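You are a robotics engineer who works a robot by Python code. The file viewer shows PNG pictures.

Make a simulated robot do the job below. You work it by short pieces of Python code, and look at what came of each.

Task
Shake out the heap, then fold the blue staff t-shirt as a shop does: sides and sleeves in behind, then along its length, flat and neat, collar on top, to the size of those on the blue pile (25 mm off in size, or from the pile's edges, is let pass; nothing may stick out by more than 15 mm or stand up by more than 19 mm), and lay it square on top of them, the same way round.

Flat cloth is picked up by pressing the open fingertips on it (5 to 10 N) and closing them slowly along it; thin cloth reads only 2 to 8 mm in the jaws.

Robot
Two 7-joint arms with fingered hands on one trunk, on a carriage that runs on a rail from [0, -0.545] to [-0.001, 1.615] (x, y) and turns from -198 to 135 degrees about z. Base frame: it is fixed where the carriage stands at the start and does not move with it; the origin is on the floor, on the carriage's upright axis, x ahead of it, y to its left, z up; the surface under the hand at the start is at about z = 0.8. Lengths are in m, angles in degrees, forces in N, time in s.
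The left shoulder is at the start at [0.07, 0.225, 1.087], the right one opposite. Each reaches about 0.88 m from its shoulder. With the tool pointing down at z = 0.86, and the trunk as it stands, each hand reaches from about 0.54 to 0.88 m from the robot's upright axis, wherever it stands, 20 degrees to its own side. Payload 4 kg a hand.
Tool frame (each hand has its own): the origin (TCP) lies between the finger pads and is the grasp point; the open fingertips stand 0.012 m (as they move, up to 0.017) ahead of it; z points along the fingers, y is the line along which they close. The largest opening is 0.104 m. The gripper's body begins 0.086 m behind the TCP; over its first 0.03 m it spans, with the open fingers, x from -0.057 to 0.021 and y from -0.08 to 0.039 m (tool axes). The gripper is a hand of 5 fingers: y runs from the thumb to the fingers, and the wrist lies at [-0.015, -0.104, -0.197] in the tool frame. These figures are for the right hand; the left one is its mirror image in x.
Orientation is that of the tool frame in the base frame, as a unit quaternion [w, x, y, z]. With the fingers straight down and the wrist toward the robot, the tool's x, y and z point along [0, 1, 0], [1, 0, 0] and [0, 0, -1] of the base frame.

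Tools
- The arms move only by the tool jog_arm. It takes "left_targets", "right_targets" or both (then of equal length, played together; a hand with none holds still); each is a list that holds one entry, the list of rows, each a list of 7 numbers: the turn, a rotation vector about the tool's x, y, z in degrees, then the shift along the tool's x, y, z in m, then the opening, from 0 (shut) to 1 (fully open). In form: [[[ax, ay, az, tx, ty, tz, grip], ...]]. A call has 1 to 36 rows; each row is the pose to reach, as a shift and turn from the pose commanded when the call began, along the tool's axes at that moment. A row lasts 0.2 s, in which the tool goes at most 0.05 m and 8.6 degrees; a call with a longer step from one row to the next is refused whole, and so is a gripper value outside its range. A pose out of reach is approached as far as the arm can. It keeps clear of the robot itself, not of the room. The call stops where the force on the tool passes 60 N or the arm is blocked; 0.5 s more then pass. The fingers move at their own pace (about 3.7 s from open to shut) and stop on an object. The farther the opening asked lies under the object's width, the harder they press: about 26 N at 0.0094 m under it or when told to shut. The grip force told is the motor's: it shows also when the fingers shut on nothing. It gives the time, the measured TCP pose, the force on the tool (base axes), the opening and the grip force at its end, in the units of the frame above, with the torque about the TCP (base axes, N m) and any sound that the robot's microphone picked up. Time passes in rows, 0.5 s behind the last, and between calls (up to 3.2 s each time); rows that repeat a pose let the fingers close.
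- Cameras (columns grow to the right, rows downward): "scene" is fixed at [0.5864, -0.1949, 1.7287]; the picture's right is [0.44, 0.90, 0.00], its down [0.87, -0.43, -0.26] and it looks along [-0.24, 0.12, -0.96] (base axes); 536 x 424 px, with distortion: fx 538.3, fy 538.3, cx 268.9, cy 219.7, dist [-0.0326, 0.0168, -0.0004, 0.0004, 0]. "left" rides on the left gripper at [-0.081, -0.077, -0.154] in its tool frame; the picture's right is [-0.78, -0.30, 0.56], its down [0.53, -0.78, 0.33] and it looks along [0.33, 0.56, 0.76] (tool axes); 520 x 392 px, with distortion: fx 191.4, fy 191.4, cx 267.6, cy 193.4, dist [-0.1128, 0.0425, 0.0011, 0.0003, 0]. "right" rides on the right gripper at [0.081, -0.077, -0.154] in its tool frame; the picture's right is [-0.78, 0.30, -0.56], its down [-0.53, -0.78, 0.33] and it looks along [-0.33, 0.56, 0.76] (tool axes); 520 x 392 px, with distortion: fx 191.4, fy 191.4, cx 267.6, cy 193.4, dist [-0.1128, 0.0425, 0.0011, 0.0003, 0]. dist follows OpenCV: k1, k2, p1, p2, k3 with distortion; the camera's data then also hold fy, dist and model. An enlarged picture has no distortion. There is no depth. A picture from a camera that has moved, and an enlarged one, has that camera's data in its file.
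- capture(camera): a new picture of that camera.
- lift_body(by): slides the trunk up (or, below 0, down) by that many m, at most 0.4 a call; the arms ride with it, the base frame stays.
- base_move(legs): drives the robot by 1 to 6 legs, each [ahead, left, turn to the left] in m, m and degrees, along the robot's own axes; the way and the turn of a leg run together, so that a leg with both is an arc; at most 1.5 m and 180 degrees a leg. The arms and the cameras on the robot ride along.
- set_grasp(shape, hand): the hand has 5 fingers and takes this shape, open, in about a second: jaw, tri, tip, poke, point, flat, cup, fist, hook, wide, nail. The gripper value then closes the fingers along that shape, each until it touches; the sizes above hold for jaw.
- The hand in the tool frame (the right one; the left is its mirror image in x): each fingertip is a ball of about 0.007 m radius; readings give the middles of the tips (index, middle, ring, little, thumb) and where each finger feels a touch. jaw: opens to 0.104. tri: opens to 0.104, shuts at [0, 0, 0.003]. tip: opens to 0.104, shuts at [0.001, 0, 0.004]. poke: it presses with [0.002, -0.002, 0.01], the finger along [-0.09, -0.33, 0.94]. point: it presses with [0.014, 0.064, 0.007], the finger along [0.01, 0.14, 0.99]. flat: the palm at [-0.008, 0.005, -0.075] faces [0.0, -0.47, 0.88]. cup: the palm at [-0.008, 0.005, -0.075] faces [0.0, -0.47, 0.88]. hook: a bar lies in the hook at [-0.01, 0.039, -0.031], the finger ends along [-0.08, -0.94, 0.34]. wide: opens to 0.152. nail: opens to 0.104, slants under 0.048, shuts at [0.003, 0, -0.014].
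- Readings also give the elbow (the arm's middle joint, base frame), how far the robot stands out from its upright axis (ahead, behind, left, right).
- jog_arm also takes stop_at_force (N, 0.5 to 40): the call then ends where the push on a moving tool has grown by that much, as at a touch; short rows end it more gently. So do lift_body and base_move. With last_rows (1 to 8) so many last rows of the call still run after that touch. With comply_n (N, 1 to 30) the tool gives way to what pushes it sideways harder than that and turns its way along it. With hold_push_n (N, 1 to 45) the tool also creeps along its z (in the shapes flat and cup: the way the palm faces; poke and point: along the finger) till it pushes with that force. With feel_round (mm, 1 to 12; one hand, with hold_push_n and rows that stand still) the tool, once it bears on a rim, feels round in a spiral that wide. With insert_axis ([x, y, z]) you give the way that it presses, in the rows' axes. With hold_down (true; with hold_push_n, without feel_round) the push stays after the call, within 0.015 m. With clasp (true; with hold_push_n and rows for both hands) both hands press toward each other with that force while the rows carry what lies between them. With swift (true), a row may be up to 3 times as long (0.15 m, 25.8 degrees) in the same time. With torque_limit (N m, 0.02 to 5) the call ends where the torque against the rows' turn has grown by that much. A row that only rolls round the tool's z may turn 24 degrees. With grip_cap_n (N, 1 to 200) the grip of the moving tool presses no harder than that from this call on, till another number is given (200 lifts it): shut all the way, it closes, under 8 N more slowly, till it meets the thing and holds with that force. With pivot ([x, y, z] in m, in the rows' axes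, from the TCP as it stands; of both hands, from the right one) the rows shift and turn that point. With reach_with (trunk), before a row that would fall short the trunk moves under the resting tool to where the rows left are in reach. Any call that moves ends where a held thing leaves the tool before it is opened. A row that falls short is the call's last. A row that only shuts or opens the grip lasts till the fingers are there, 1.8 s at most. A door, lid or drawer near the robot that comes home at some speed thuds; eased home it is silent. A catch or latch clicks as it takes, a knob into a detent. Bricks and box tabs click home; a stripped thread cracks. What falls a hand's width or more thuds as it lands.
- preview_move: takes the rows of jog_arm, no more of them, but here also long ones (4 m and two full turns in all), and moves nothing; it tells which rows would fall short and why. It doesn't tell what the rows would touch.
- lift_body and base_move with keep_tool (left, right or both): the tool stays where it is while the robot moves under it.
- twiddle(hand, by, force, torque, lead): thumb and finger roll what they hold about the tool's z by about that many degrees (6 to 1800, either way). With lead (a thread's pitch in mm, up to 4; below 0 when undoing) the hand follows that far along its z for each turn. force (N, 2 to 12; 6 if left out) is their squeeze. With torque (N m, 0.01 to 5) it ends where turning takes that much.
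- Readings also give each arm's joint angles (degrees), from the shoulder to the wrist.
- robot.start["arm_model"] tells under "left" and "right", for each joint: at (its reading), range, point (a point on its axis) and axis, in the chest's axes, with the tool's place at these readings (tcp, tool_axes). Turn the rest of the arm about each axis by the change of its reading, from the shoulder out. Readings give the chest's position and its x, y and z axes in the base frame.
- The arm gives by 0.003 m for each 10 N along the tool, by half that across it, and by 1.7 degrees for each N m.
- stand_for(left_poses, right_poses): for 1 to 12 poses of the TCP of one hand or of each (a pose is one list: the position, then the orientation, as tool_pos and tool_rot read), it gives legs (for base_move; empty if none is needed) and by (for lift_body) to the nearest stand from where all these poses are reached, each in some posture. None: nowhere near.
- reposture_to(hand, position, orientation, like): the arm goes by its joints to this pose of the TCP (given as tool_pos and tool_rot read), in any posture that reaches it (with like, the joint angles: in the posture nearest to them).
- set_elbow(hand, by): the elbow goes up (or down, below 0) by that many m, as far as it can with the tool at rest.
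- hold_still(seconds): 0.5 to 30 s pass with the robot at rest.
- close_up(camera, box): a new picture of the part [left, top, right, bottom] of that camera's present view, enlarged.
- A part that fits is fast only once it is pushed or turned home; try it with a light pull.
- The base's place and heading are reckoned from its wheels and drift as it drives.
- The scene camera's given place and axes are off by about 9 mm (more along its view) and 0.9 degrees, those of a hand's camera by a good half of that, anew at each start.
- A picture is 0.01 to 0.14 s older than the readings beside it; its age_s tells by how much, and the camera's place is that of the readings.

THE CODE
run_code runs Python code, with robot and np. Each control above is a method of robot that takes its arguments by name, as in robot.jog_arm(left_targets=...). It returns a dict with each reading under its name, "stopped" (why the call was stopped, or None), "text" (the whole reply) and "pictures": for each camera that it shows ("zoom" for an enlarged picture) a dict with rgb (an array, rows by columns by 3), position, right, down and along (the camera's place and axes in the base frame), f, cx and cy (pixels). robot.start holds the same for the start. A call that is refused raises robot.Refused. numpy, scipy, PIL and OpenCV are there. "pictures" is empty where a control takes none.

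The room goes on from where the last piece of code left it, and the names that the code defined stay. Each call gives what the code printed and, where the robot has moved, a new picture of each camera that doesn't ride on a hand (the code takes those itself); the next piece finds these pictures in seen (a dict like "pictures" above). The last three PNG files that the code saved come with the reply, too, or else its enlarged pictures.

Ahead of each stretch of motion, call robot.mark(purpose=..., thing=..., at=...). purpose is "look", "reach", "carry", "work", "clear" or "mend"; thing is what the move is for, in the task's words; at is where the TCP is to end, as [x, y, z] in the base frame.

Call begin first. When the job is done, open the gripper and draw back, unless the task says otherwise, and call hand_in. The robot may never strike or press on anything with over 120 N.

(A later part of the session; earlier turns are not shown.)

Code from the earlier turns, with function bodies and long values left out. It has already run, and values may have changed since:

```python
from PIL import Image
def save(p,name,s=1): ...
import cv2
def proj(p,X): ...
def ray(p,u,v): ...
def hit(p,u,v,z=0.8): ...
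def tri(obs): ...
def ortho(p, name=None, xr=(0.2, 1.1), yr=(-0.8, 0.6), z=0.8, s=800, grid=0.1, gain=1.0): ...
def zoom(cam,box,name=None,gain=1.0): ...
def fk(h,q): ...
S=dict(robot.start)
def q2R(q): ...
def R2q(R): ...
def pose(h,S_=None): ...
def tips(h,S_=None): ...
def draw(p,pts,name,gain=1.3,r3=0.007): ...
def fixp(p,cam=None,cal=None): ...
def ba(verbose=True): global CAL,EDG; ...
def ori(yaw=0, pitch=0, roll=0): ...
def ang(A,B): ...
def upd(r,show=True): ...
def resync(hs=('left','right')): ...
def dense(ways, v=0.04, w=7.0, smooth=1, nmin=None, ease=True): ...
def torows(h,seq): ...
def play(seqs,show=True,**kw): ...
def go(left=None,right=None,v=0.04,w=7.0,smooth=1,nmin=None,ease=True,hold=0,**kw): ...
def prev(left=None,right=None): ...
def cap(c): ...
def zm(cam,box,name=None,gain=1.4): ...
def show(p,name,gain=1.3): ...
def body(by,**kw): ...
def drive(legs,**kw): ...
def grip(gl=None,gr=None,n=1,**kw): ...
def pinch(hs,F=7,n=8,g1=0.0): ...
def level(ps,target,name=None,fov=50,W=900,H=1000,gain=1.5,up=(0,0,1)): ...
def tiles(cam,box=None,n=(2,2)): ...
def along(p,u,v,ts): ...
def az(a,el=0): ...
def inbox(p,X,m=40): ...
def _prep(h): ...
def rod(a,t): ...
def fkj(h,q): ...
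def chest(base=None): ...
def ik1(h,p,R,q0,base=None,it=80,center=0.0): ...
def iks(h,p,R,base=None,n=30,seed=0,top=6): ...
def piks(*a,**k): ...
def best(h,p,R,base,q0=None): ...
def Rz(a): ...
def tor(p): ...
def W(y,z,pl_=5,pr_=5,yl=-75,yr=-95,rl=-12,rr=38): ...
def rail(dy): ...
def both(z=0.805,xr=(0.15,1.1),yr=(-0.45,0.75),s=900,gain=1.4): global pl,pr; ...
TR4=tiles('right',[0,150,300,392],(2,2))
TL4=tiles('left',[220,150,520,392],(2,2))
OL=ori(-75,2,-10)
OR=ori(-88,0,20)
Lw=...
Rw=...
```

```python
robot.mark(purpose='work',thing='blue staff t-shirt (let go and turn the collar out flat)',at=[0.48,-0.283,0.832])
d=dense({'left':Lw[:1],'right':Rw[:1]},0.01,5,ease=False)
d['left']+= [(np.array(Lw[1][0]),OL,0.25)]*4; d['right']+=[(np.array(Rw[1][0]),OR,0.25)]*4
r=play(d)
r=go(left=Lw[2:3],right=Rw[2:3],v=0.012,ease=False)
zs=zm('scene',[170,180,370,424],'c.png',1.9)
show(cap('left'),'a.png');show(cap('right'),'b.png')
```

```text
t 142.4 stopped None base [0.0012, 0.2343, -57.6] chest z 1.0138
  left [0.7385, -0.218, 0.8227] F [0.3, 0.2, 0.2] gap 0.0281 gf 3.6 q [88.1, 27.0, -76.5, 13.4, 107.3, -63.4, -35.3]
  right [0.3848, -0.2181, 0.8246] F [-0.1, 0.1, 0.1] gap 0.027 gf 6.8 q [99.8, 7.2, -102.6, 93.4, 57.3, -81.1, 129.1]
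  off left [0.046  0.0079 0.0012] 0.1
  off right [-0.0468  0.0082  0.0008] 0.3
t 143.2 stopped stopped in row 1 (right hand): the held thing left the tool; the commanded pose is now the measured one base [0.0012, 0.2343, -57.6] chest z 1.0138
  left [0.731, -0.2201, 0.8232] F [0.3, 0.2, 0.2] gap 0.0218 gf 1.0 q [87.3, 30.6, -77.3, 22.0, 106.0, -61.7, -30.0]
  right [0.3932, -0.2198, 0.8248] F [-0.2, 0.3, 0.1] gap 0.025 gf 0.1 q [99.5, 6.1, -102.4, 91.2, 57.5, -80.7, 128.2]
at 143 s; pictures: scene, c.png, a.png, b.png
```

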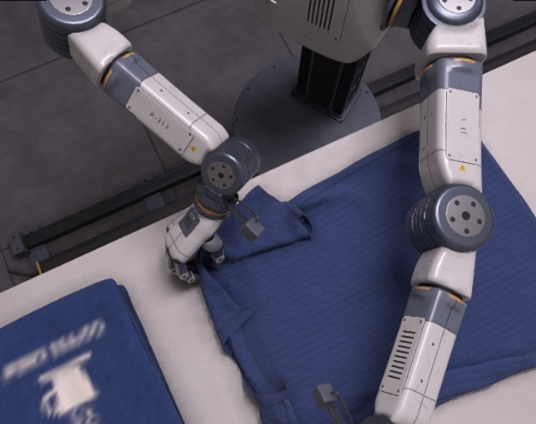

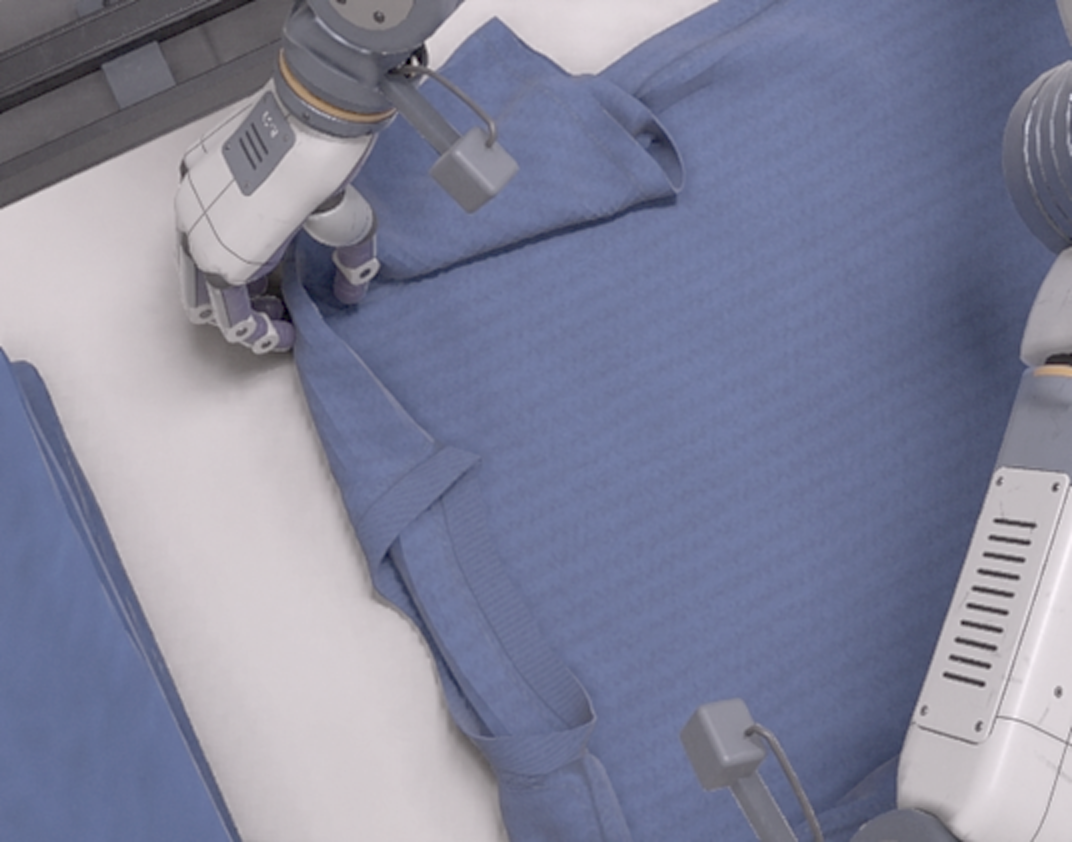

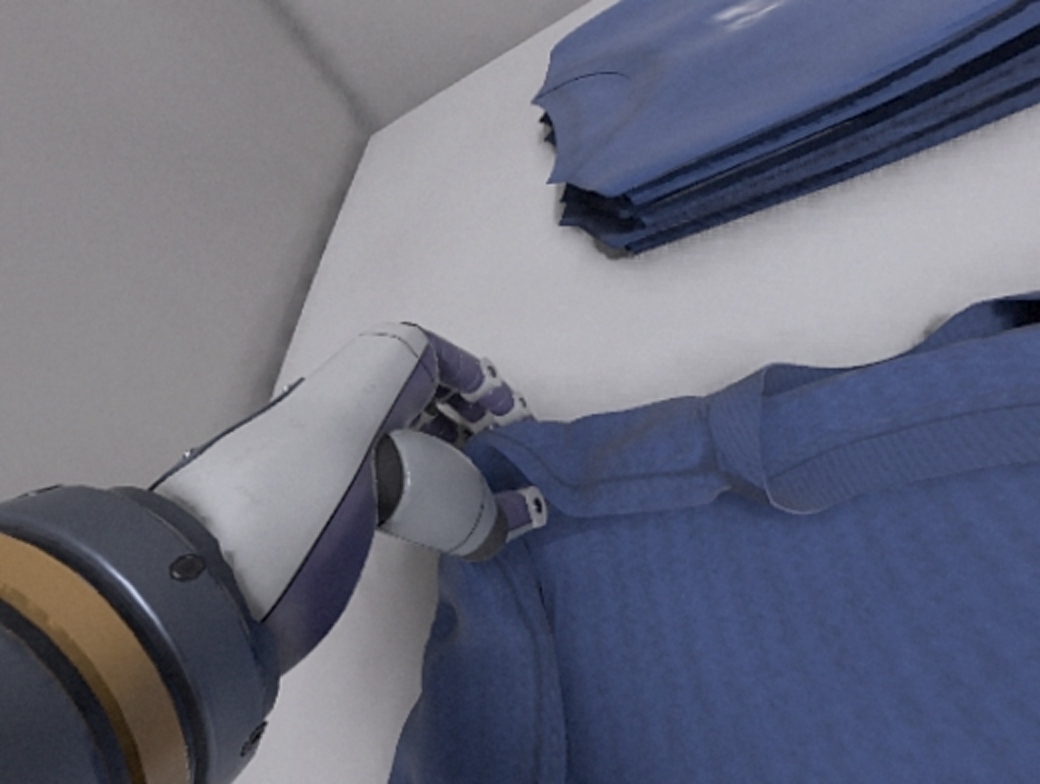

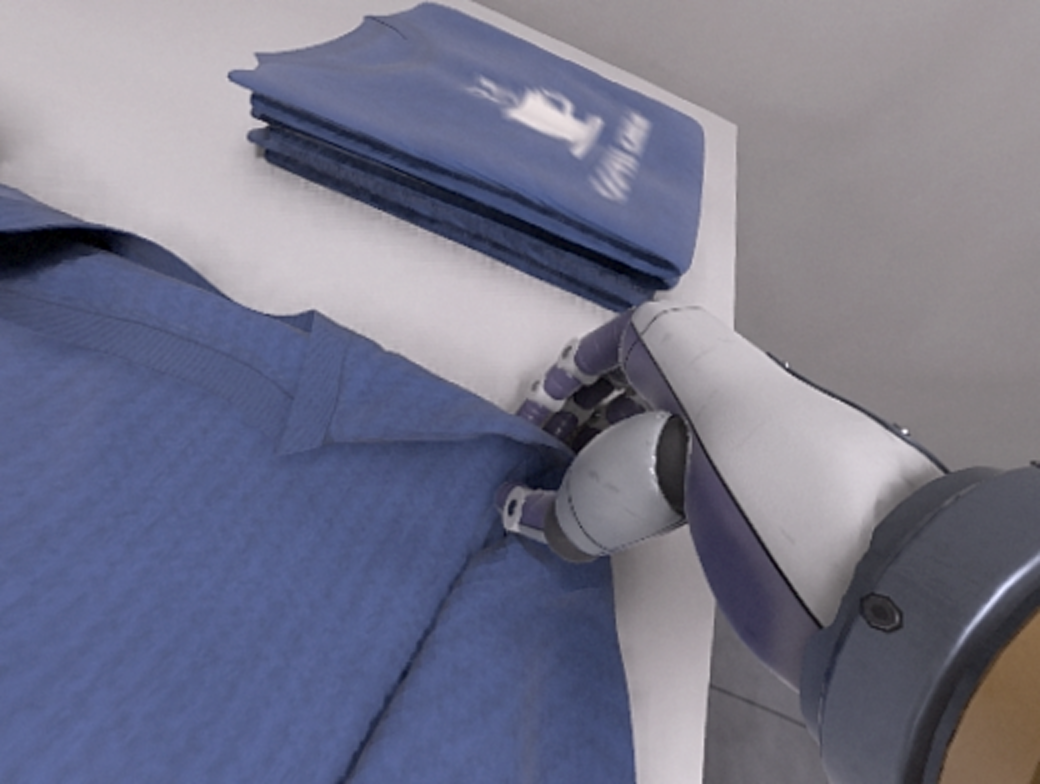

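```python
r=go(left=[([0.70,-0.236,0.822],OL,0.3),([0.672,-0.26,0.822],OL,0.3)],right=[([0.425,-0.236,0.824],OR,0.3),([0.455,-0.26,0.824],OR,0.3)],v=0.012,ease=False)
zs=zm('scene',[170,180,370,424],'c.png',1.9)
show(cap('left'),'a.png');show(cap('right'),'b.png')
```

```text
t 145.2 stopped None base [0.0012, 0.2343, -57.6] chest z 1.0138
  left [0.6733, -0.2598, 0.8214] F [0.6, 0.4, 0.2] gap 0.0307 gf 0.0 q [86.1, 32.3, -79.3, 38.0, 100.0, -56.8, -14.5]
  right [0.4561, -0.2601, 0.8239] F [-0.1, 0.1, 0.4] gap 0.0304 gf 0.2 q [96.2, -2.0, -100.8, 69.9, 58.2, -74.9, 116.4]
at 145 s; pictures: scene, c.png, a.png, b.png
```

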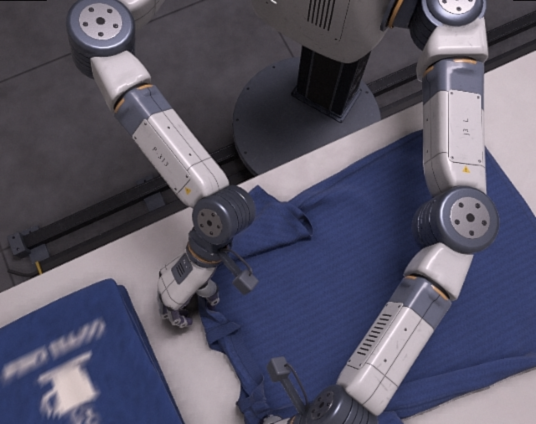

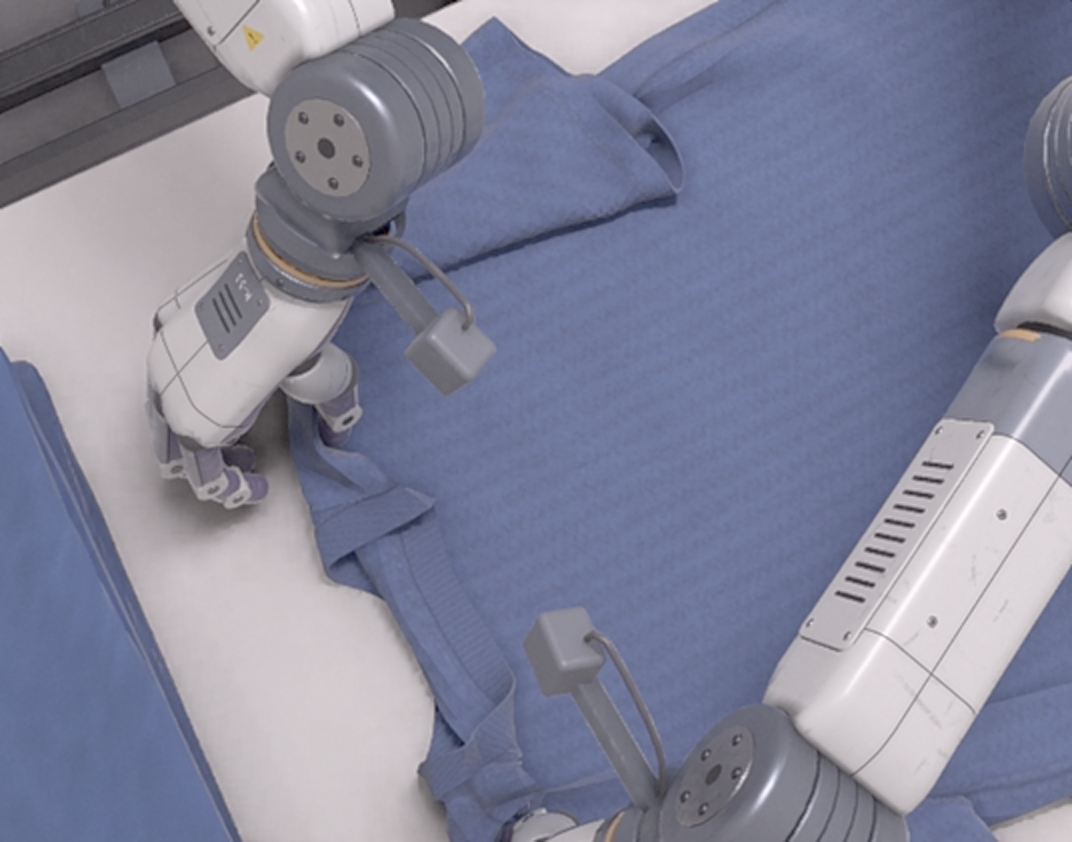

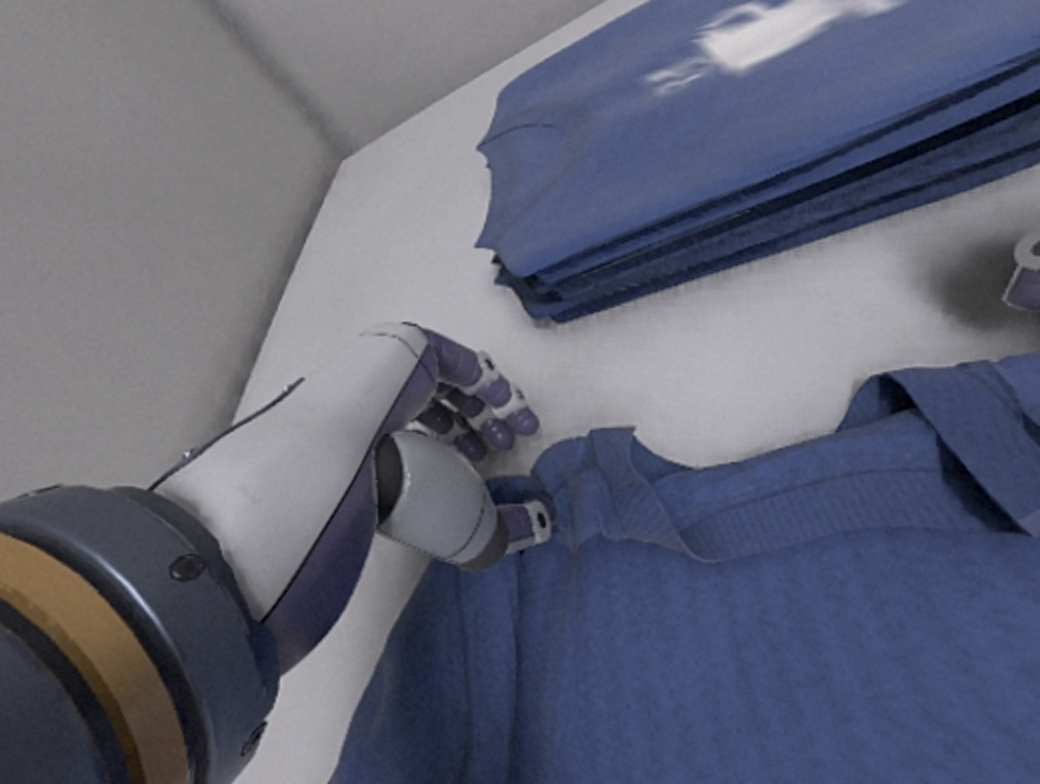

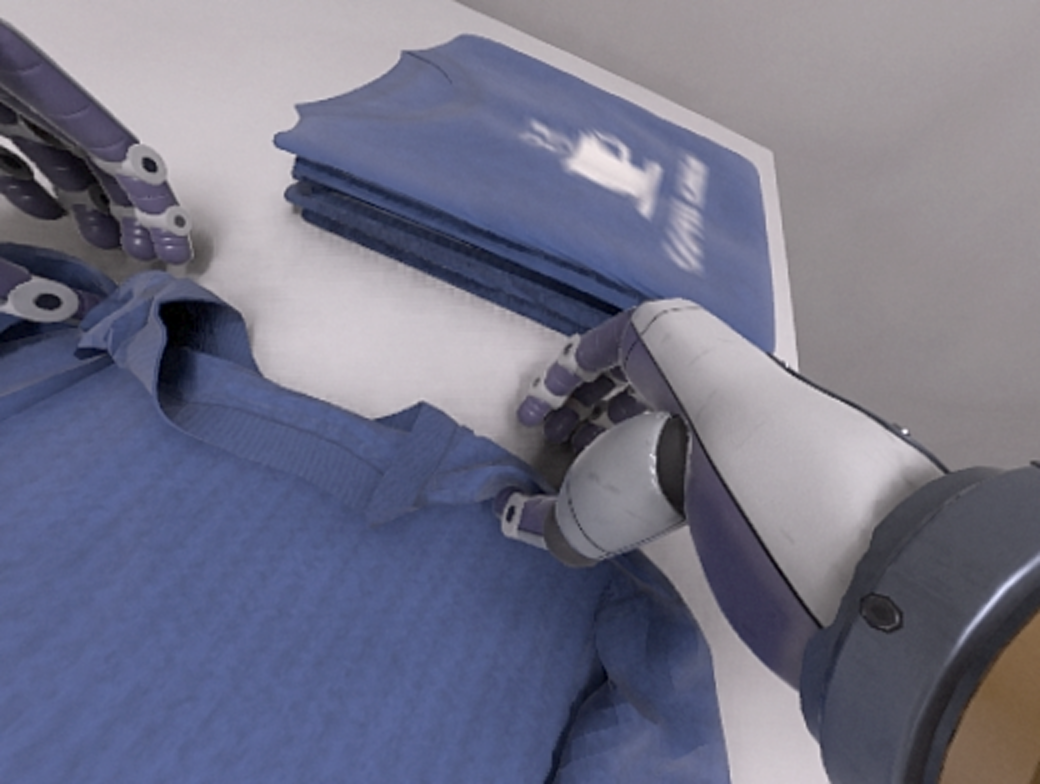

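```python
TR4=tiles('right',[0,120,340,330],(2,1));VR4=level(TR4,[0.53,-0.24,0.81],'b.png',fov=55,W=1100,H=800,gain=1.7)
TL4=tiles('left',[200,160,420,330],(2,1));VL4=level(TL4,[0.64,-0.24,0.81],'a.png',fov=50,W=1100,H=800,gain=1.7)
zs=zm('scene',[150,280,320,424]); _=ortho(zs,'c.png',xr=(0.40,0.70),yr=(-0.36,-0.10),z=0.81,s=3000,grid=0.02,gain=1.8)
print(tips('left').round(3),tips('right').round(3))
```

```text
[[ 0.673 -0.284  0.819]
 [ 0.689 -0.28   0.817]
 [ 0.705 -0.275  0.817]
 [ 0.722 -0.272  0.827]
 [ 0.666 -0.238  0.818]] [[ 0.464 -0.281  0.822]
 [ 0.448 -0.283  0.817]
 [ 0.431 -0.285  0.814]
 [ 0.413 -0.287  0.82 ]
 [ 0.455 -0.237  0.821]]
at 145 s; pictures: b.png, a.png, c.png
```

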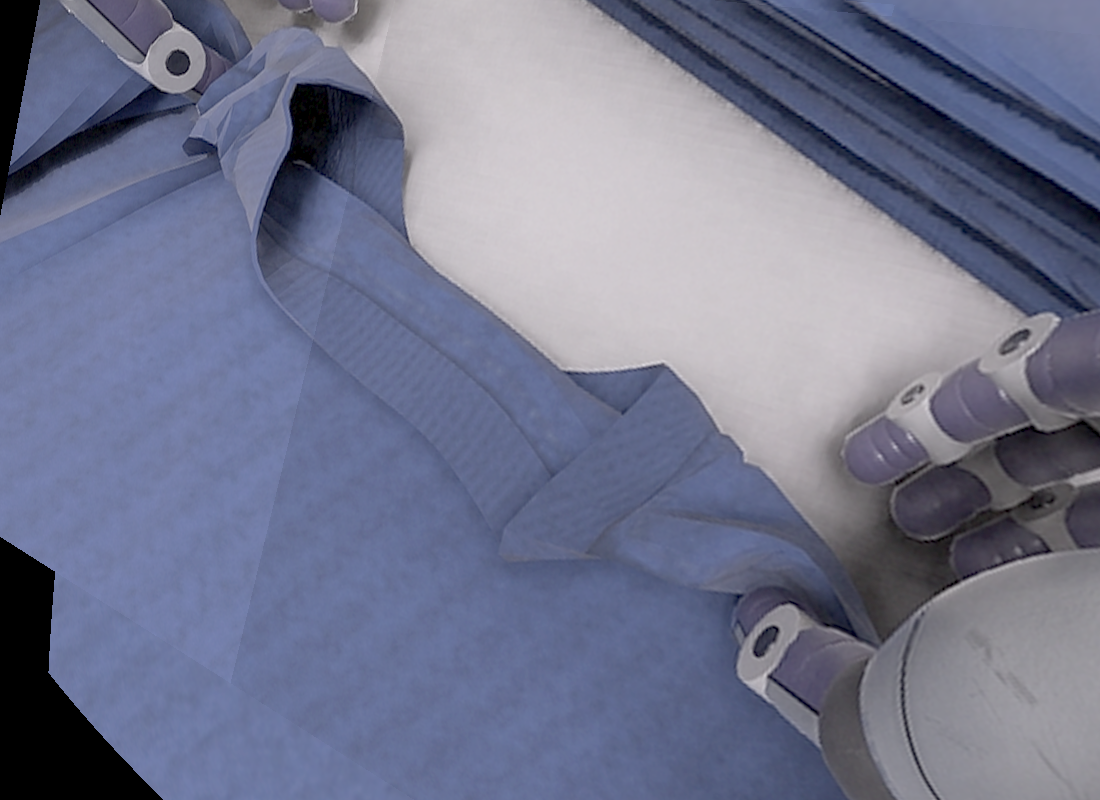

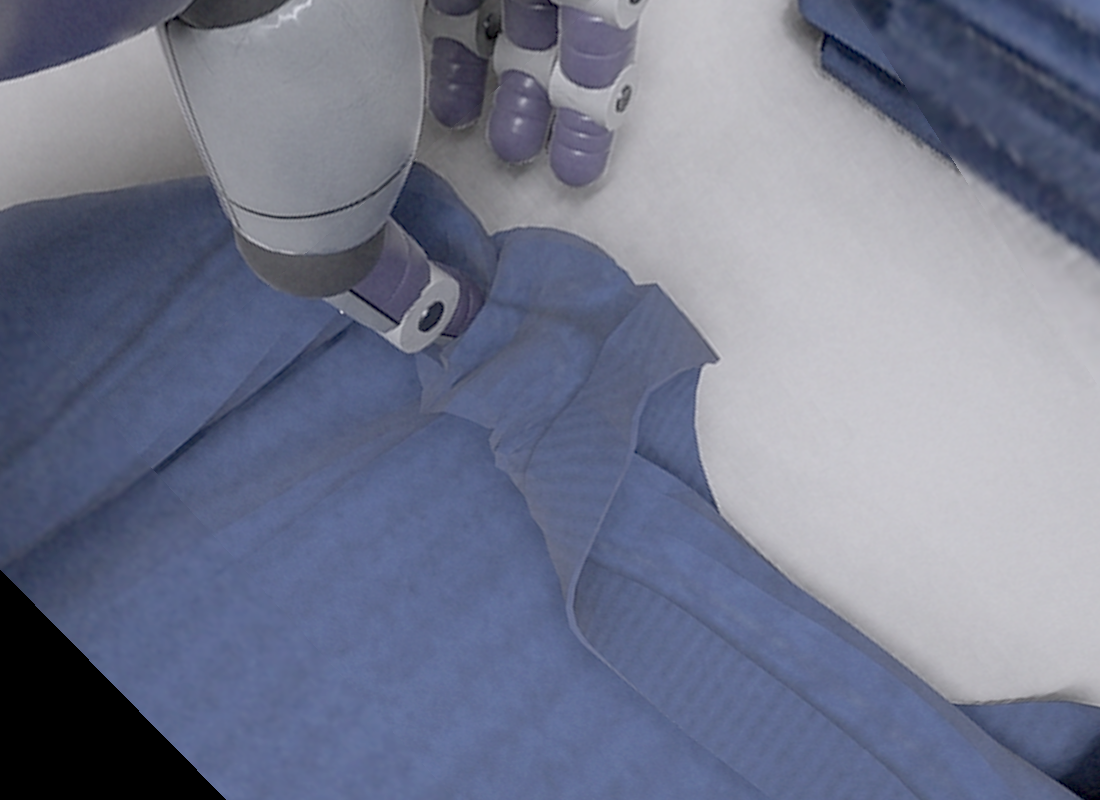

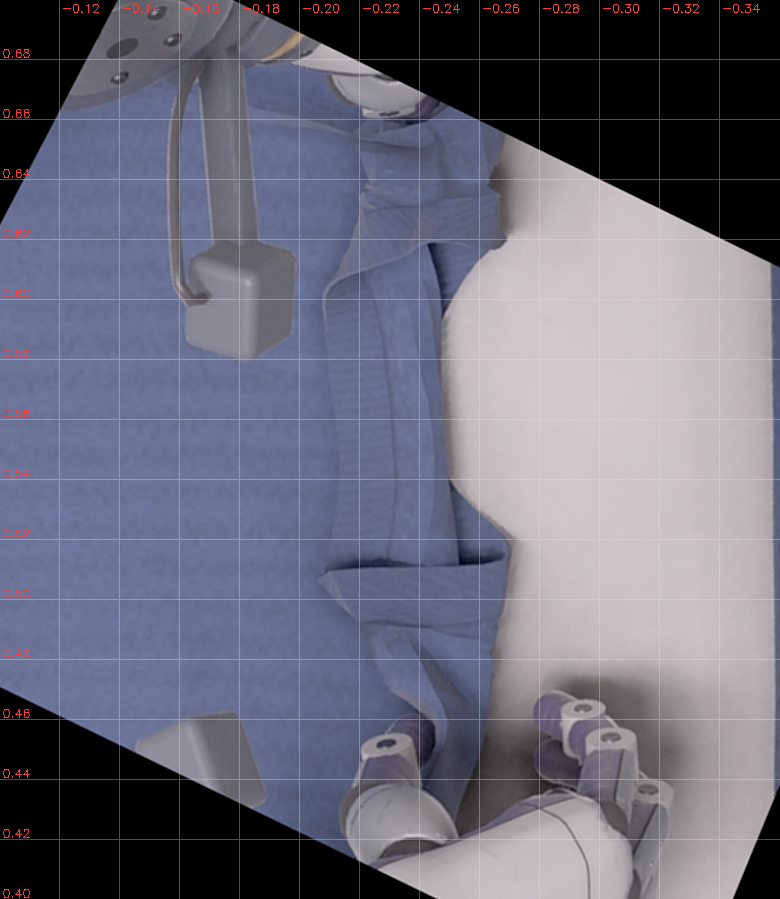

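```python
robot.mark(purpose='mend',thing='blue staff t-shirt (collar folded back)',at=[0.44,-0.285,0.85])
d=dense({'left':[([0.672,-0.249,0.819],OL,0.0)],'right':[([0.457,-0.248,0.822],OR,0.0)]},0.01,5,nmin=6,ease=False)
for h in d: d[h]+=[d[h][-1]]*3
r=play(d); print(S['left_fingertips'],S['right_fingertips'])
r=go(left=[([0.68,-0.255,0.85],OL,0),([0.688,-0.28,0.85],OL,0)],right=[([0.45,-0.255,0.852],OR,0),([0.443,-0.28,0.852],OR,0)],v=0.012,ease=False)
TR4=tiles('right',[0,120,340,330],(2,1));VR4=level(TR4,[0.53,-0.26,0.82],'b.png',fov=60,W=1100,H=800,gain=1.7)
TL4=tiles('left',[200,160,520,392],(2,1));VL4=level(TL4,[0.62,-0.26,0.82],'a.png',fov=60,W=1100,H=800,gain=1.7)
zs=zm('scene',[150,280,320,424]); _=ortho(zs,'c.png',xr=(0.40,0.70),yr=(-0.36,-0.10),z=0.81,s=3000,grid=0.02,gain=1.8)
```

```text
t 148.4 stopped None base [0.0012, 0.2343, -57.6] chest z 1.0182
  left [0.6716, -0.249, 0.8186] F [0.7, 0.3, 1.2] gap 0.0 gf 25.7 q [85.6, 35.4, -81.1, 43.0, 100.6, -55.2, -12.6]
  right [0.4579, -0.2479, 0.8227] F [0.7, -2.2, 0.0] gap 0.0 gf 25.7 q [90.3, -2.1, -93.1, 70.8, 50.3, -80.4, 114.7]
[[-0.006, 0.008, 0.0047], [0.0125, 0.0024, 0.0042], [0.0278, -0.0003, -0.0004], [0.0433, 0.0011, -0.0121], [-0.0006, -0.0049, 0.004]] [[0.0067, 0.0049, 0.0045], [-0.0109, 0.0064, 0.0054], [-0.0283, 0.0, 0.0009], [-0.0432, 0.0022, -0.012], [0.0002, -0.0081, 0.0047]]
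t 150.7 stopped None base [0.0012, 0.2343, -57.6] chest z 1.018
  left [0.6877, -0.2796, 0.8491] F [0.4, 0.0, 0.0] gap 0.0 gf 26.1 q [90.9, 17.0, -76.1, 7.0, 103.9, -62.7, -31.1]
  right [0.443, -0.2797, 0.8522] F [-1.5, 0.4, 0.1] gap 0.0 gf 25.7 q [92.1, 1.8, -90.5, 71.3, 51.9, -80.5, 110.1]
at 153 s; pictures: scene, b.png, a.png, c.png
```

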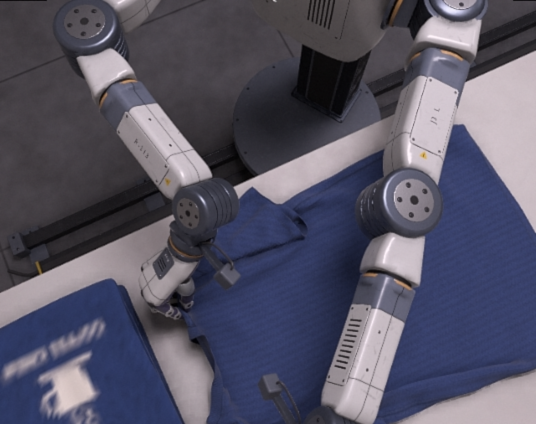

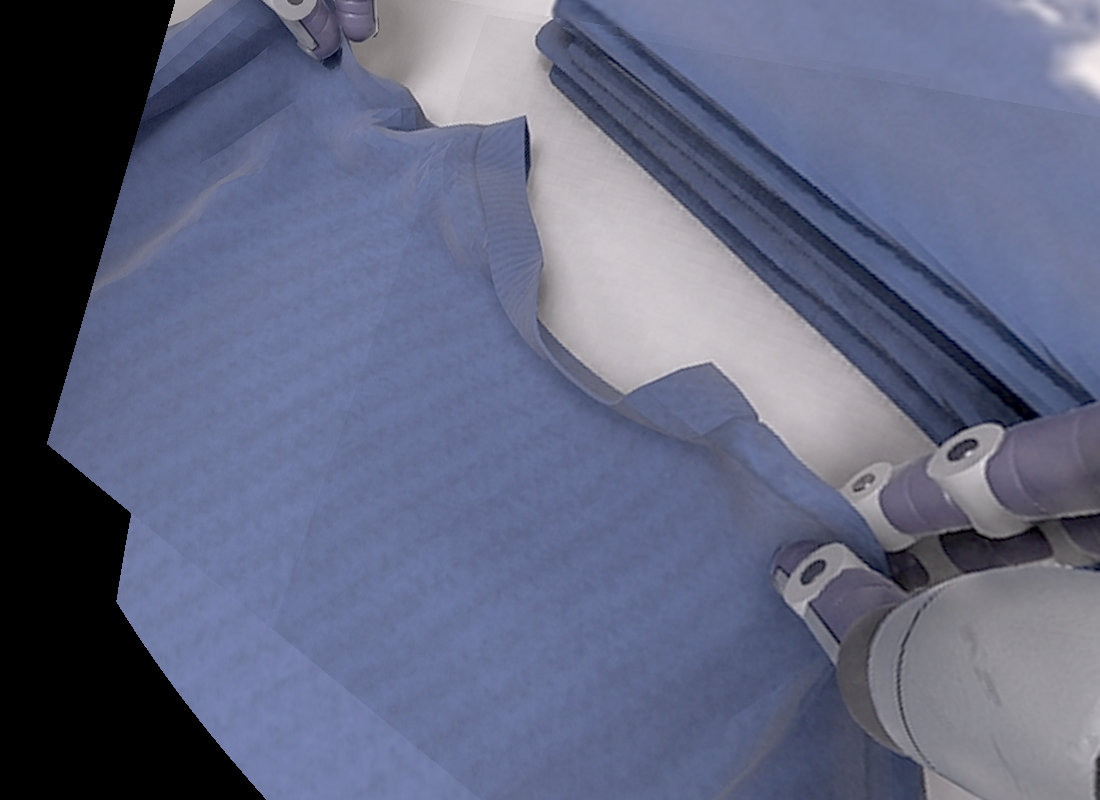

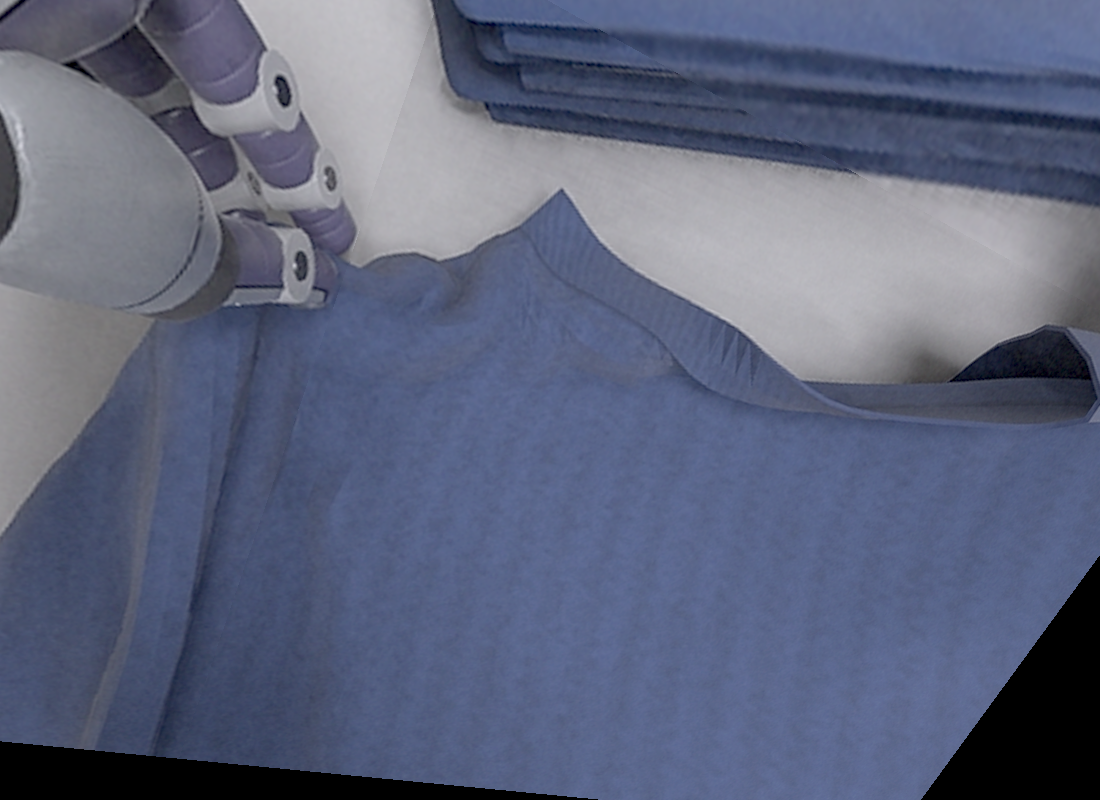

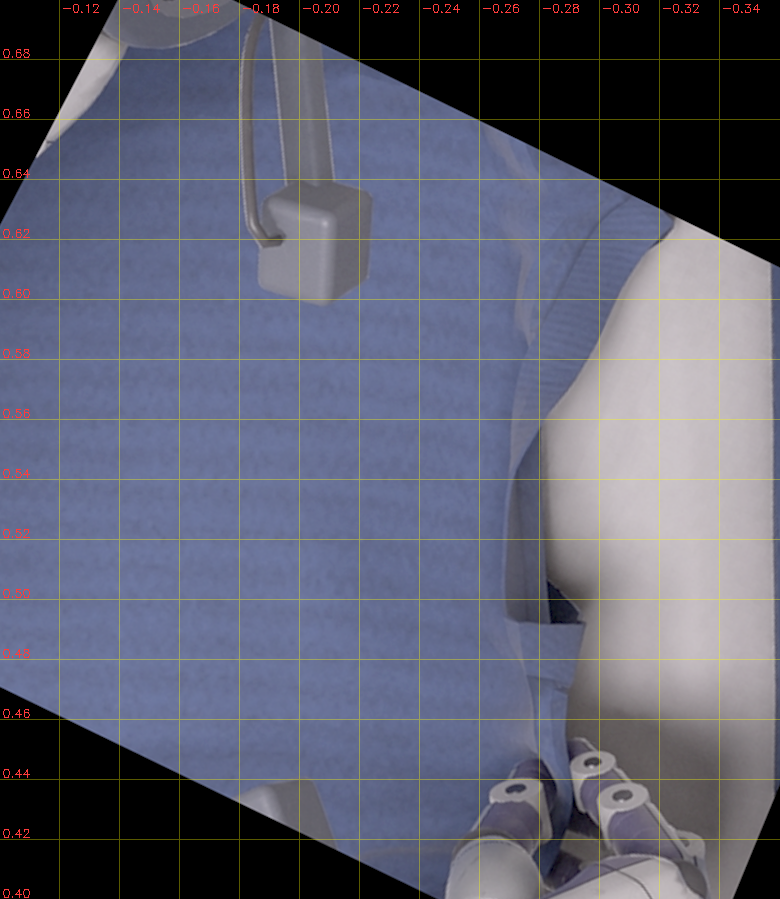

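```python
OR2=ori(-88,-22,15); OL2=ori(-75,4,-8)
Lw=[([0.695,-0.276,0.84],OL2,0),([0.695,-0.276,0.821],OL2,0)]
Rw=[([0.437,-0.28,0.84],ori(-88,-12,18),0),([0.437,-0.28,0.824],OR2,0)]
prev(left=Lw,right=Rw)
robot.mark(purpose='mend',thing='blue staff t-shirt (collar folded back)',at=[0.437,-0.28,0.824])
r=go(left=Lw,right=Rw,v=0.012,w=5,ease=False)
robot.mark(purpose='clear',thing='blue staff t-shirt',at=[0.44,-0.27,0.9])
r=grip(gl=0.35,gr=0.35,n=3)
r=go(left=[([0.69,-0.262,0.90],OL2,0.4)],right=[([0.437,-0.285,0.90],ori(-85,-15,12),0.4)],v=0.02)
TR4=tiles('right',[0,120,340,392],(2,1));VR4=level(TR4,[0.53,-0.26,0.81],'b.png',fov=60,W=1100,H=800,gain=1.7)
TL4=tiles('left',[200,160,520,392],(2,1));VL4=level(TL4,[0.62,-0.26,0.81],'a.png',fov=60,W=1100,H=800,gain=1.7)
```

```text
every row is in reach
left fingertips at the last pose, as now bent (base frame): [[0.691, -0.286, 0.817], [0.708, -0.275, 0.815], [0.722, -0.269, 0.817], [0.738, -0.266, 0.827], [0.693, -0.271, 0.817]]
right fingertips at the last pose, as now bent (base frame): [[0.445, -0.284, 0.819], [0.428, -0.284, 0.813], [0.41, -0.278, 0.816], [0.393, -0.284, 0.824], [0.437, -0.274, 0.823]]
t 156.9 stopped None base [0.0012, 0.2343, -57.6] chest z 1.0186
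  left [0.6951, -0.2758, 0.8208] F [0.4, 0.0, 0.5] gap 0.0 gf 25.7 q [86.4, 24.4, -76.6, 21.4, 101.8, -56.5, -25.9]
  right [0.4371, -0.2795, 0.8238] F [-0.1, 0.3, 0.5] gap 0.0 gf 26.1 q [87.9, -1.0, -82.0, 53.9, 68.7, -81.7, 93.0]
t 158.3 stopped None base [0.0012, 0.2343, -57.6] chest z 1.0186
  left [0.695, -0.276, 0.8203] F [0.3, -0.1, 0.1] gap 0.0377 gf 0.0 q [86.4, 24.3, -76.6, 21.3, 101.8, -56.5, -25.9]
  right [0.4371, -0.2798, 0.8237] F [-0.2, 0.2, 0.8] gap 0.0359 gf 0.1 q [87.9, -1.0, -82.0, 53.8, 68.7, -81.7, 92.9]
t 160.2 stopped None base [0.0012, 0.2343, -57.6] chest z 1.0188
  left [0.6902, -0.2623, 0.8997] F [0.4, -0.1, 0.4] gap 0.0413 gf 0.0 q [92.5, 29.5, -76.5, 31.3, 97.9, -62.5, -17.5]
  right [0.4373, -0.2856, 0.9001] F [-0.2, 0.4, 0.2] gap 0.0403 gf 0.1 q [96.1, -3.4, -82.3, 51.6, 69.3, -86.8, 87.2]
at 160 s; pictures: scene, b.png, a.png
```

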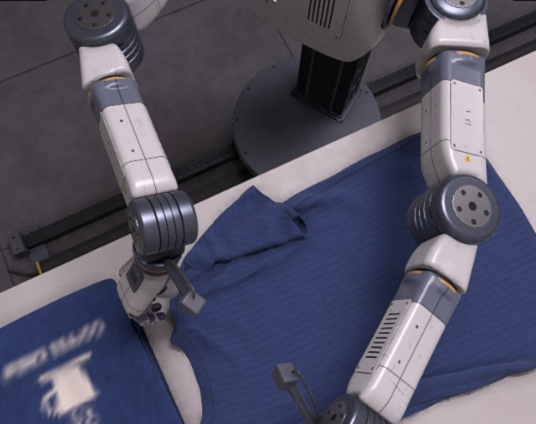

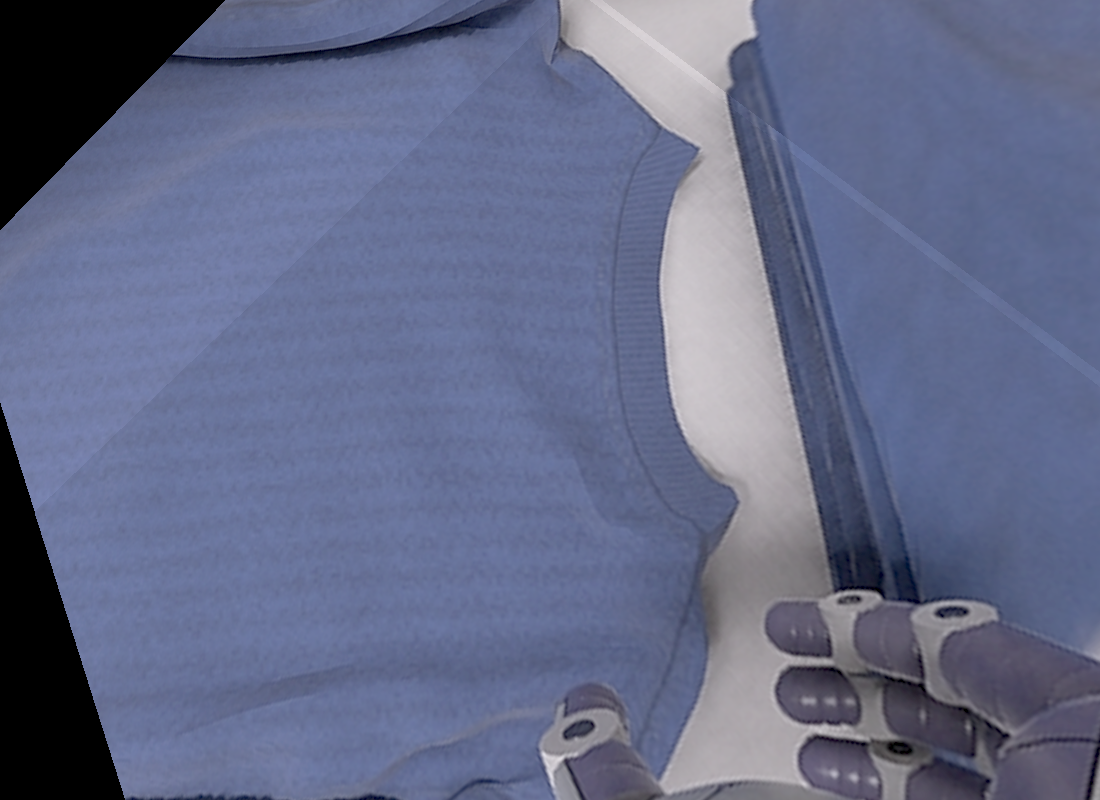

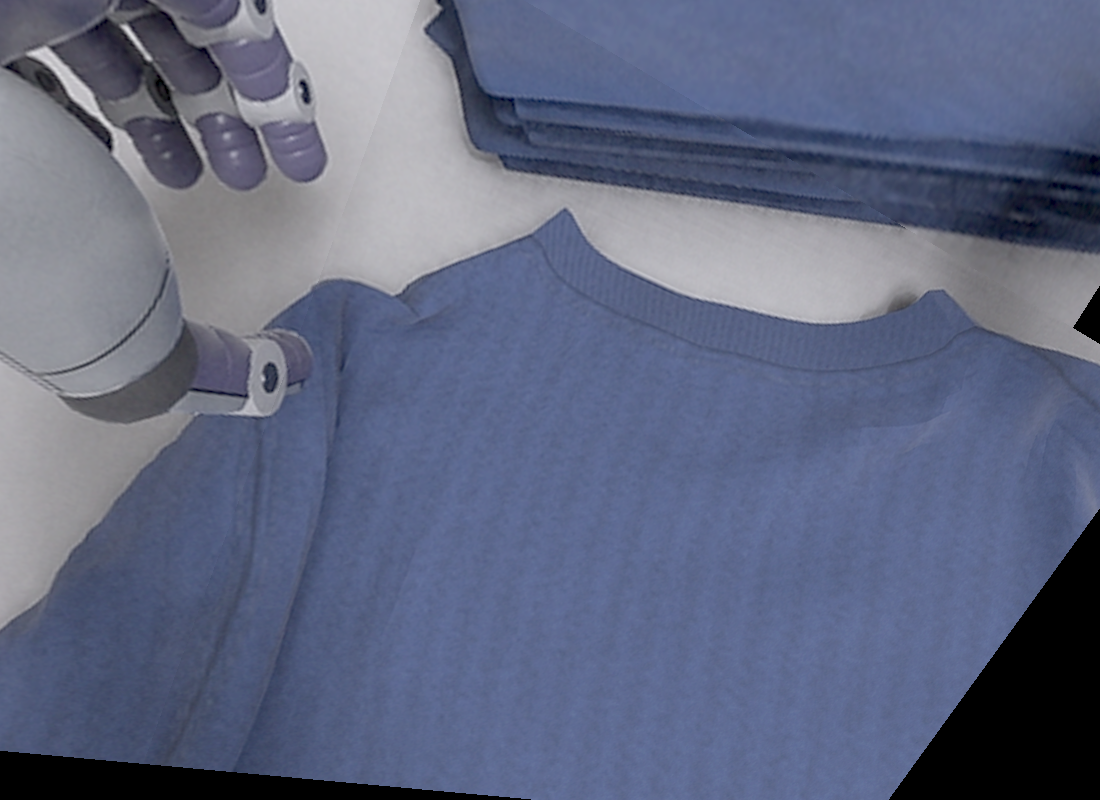

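```python
robot.mark(purpose='reach',thing='blue staff t-shirt (far sleeve and hem corner)',at=[0.62,-0.2,1.05])
body(0.09)
def leg(y,th):
    x0,y0,t0=S['robot x, y, heading']; d=th-t0; s=np.sinc(np.radians(d)/2/np.pi)
    v=Rz(-(t0+d/2))@np.array([0,y-y0,0])/s
    return drive([[float(v[0]),float(v[1]),float(d)]])
leg(0.07,0)
Lw=[([0.62,0.36,1.06],ori(0),0.5)];Rw=[([0.62,-0.2,1.06],ori(0),0.5)]
prev(left=Lw,right=Rw)
```

```text
t 161.8 stopped None base [0.0012, 0.2343, -57.6] chest z 1.1072
  left [0.6906, -0.2622, 0.9881] F [0.4, 0.0, 0.1] gap 0.0413 gf 0.0 q [93.6, 29.8, -80.3, 31.5, 101.1, -61.6, -17.6]
  right [0.4374, -0.2859, 0.9884] F [0.0, 0.3, -0.2] gap 0.0403 gf 0.0 q [96.6, -3.2, -83.3, 51.8, 70.3, -86.4, 87.4]
t 165.0 stopped None base [0.0017, 0.0752, -0.9] chest z 1.1073
  left [0.794, 0.3737, 0.989] F [0.1, 0.4, 0.4] gap 0.0413 gf 0.0 q [93.6, 29.8, -80.3, 31.6, 101.1, -61.6, -17.4]
  right [0.6741, 0.1498, 0.9892] F [-0.1, 0.0, -0.2] gap 0.0403 gf 0.1 q [96.6, -3.1, -83.2, 51.9, 70.3, -86.5, 87.5]
every row is in reach
left fingertips at the last pose, as now bent (base frame): [[0.647, 0.355, 1.057], [0.648, 0.372, 1.057], [0.648, 0.388, 1.061], [0.65, 0.404, 1.073], [0.592, 0.361, 1.058]]
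right fingertips at the last pose, as now bent (base frame): [[0.648, -0.193, 1.057], [0.648, -0.21, 1.057], [0.648, -0.227, 1.061], [0.65, -0.241, 1.073], [0.592, -0.199, 1.058]]
at 165 s; pictures: scene
```

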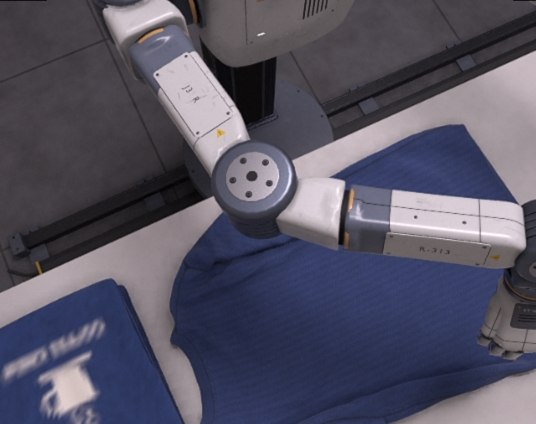

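```python
Lw=[([0.64,0.38,1.06],ori(0),0.5)];Rw=[([0.64,-0.27,1.06],ori(0),0.5)]
r=go(left=Lw,right=Rw)
def mosaic(ps,name=None,**k):
    g=k.pop('grid',0.05); gain=k.pop('gain',1.5); out=None
    for p in ps:
        im=ortho(p,None,grid=0,**k)
        one=dict(p); one['rgb']=np.full_like(p['rgb'],255); m=ortho(one,None,grid=0,**k)[...,0]>=254
        m=cv2.erode(m.astype(np.uint8),np.ones((3,3)))>0
        if out is None: out=im
        else:
            a=out[m].astype(float); b=im[m].astype(float); ok=a.sum(1)>0
            sc=np.median(a[ok].sum(1)/(b[ok].sum(1)+1)) if ok.any() else 1
            out[m]=np.clip(b*sc,0,255)
    out=(255*(out/255.)**(1/gain)).astype(np.uint8)
    xr,yr,s=k['xr'],k['yr'],k['s'];H,W_=out.shape[:2]
    if g:
        ov=out.copy()
        for x in np.arange(np.ceil(xr[0]/g-1e-6)*g,xr[1],g): r_=int(round((xr[1]-x)*s)); cv2.line(ov,(0,r_),(W_,r_),(255,255,0),1)
        for y in np.arange(np.ceil(yr[0]/g-1e-6)*g,yr[1],g): c=int(round((yr[1]-y)*s)); cv2.line(ov,(c,0),(c,H),(255,255,0),1)
        out=cv2.addWeighted(ov,0.18,out,0.82,0)
        for x in np.arange(np.ceil(xr[0]/g-1e-6)*g,xr[1],g): cv2.putText(out,'%.2f'%x,(2,int((xr[1]-x)*s)-2),0,0.4,(255,60,60),1)
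        for y in np.arange(np.ceil(yr[0]/g-1e-6)*g,yr[1],g): cv2.putText(out,'%.2f'%y,(int((yr[1]-y)*s)+2,12),0,0.4,(255,60,60),1)
    if name: Image.fromarray(out).save(name)
    return out
TL=tiles('left',None,(3,3));TRr=tiles('right',None,(3,3));TS=tiles('scene',None,(2,2))
K=dict(xr=(0.25,0.95),yr=(-0.45,0.45),z=0.806,s=1400)
mosaic(TL,'a.png',**K);mosaic(TRr,'b.png',**K);_=mosaic(TS,'c.png',gain=1.8,**K)
```

```text
t 168.8 stopped None base [0.0017, 0.0751, -0.9] chest z 1.1081
  left [0.6393, 0.3802, 1.0605] F [0.0, 0.1, 0.1] gap 0.0512 gf 0.0 q [108.1, 55.6, -90.2, 89.7, 78.8, -74.6, 36.4]
  right [0.64, -0.269, 1.0607] F [-0.2, 0.1, -0.2] gap 0.0499 gf 0.0 q [100.2, 55.2, -79.1, 86.5, 75.6, -77.7, 30.9]
at 169 s; pictures: scene, a.png, b.png, c.png
```

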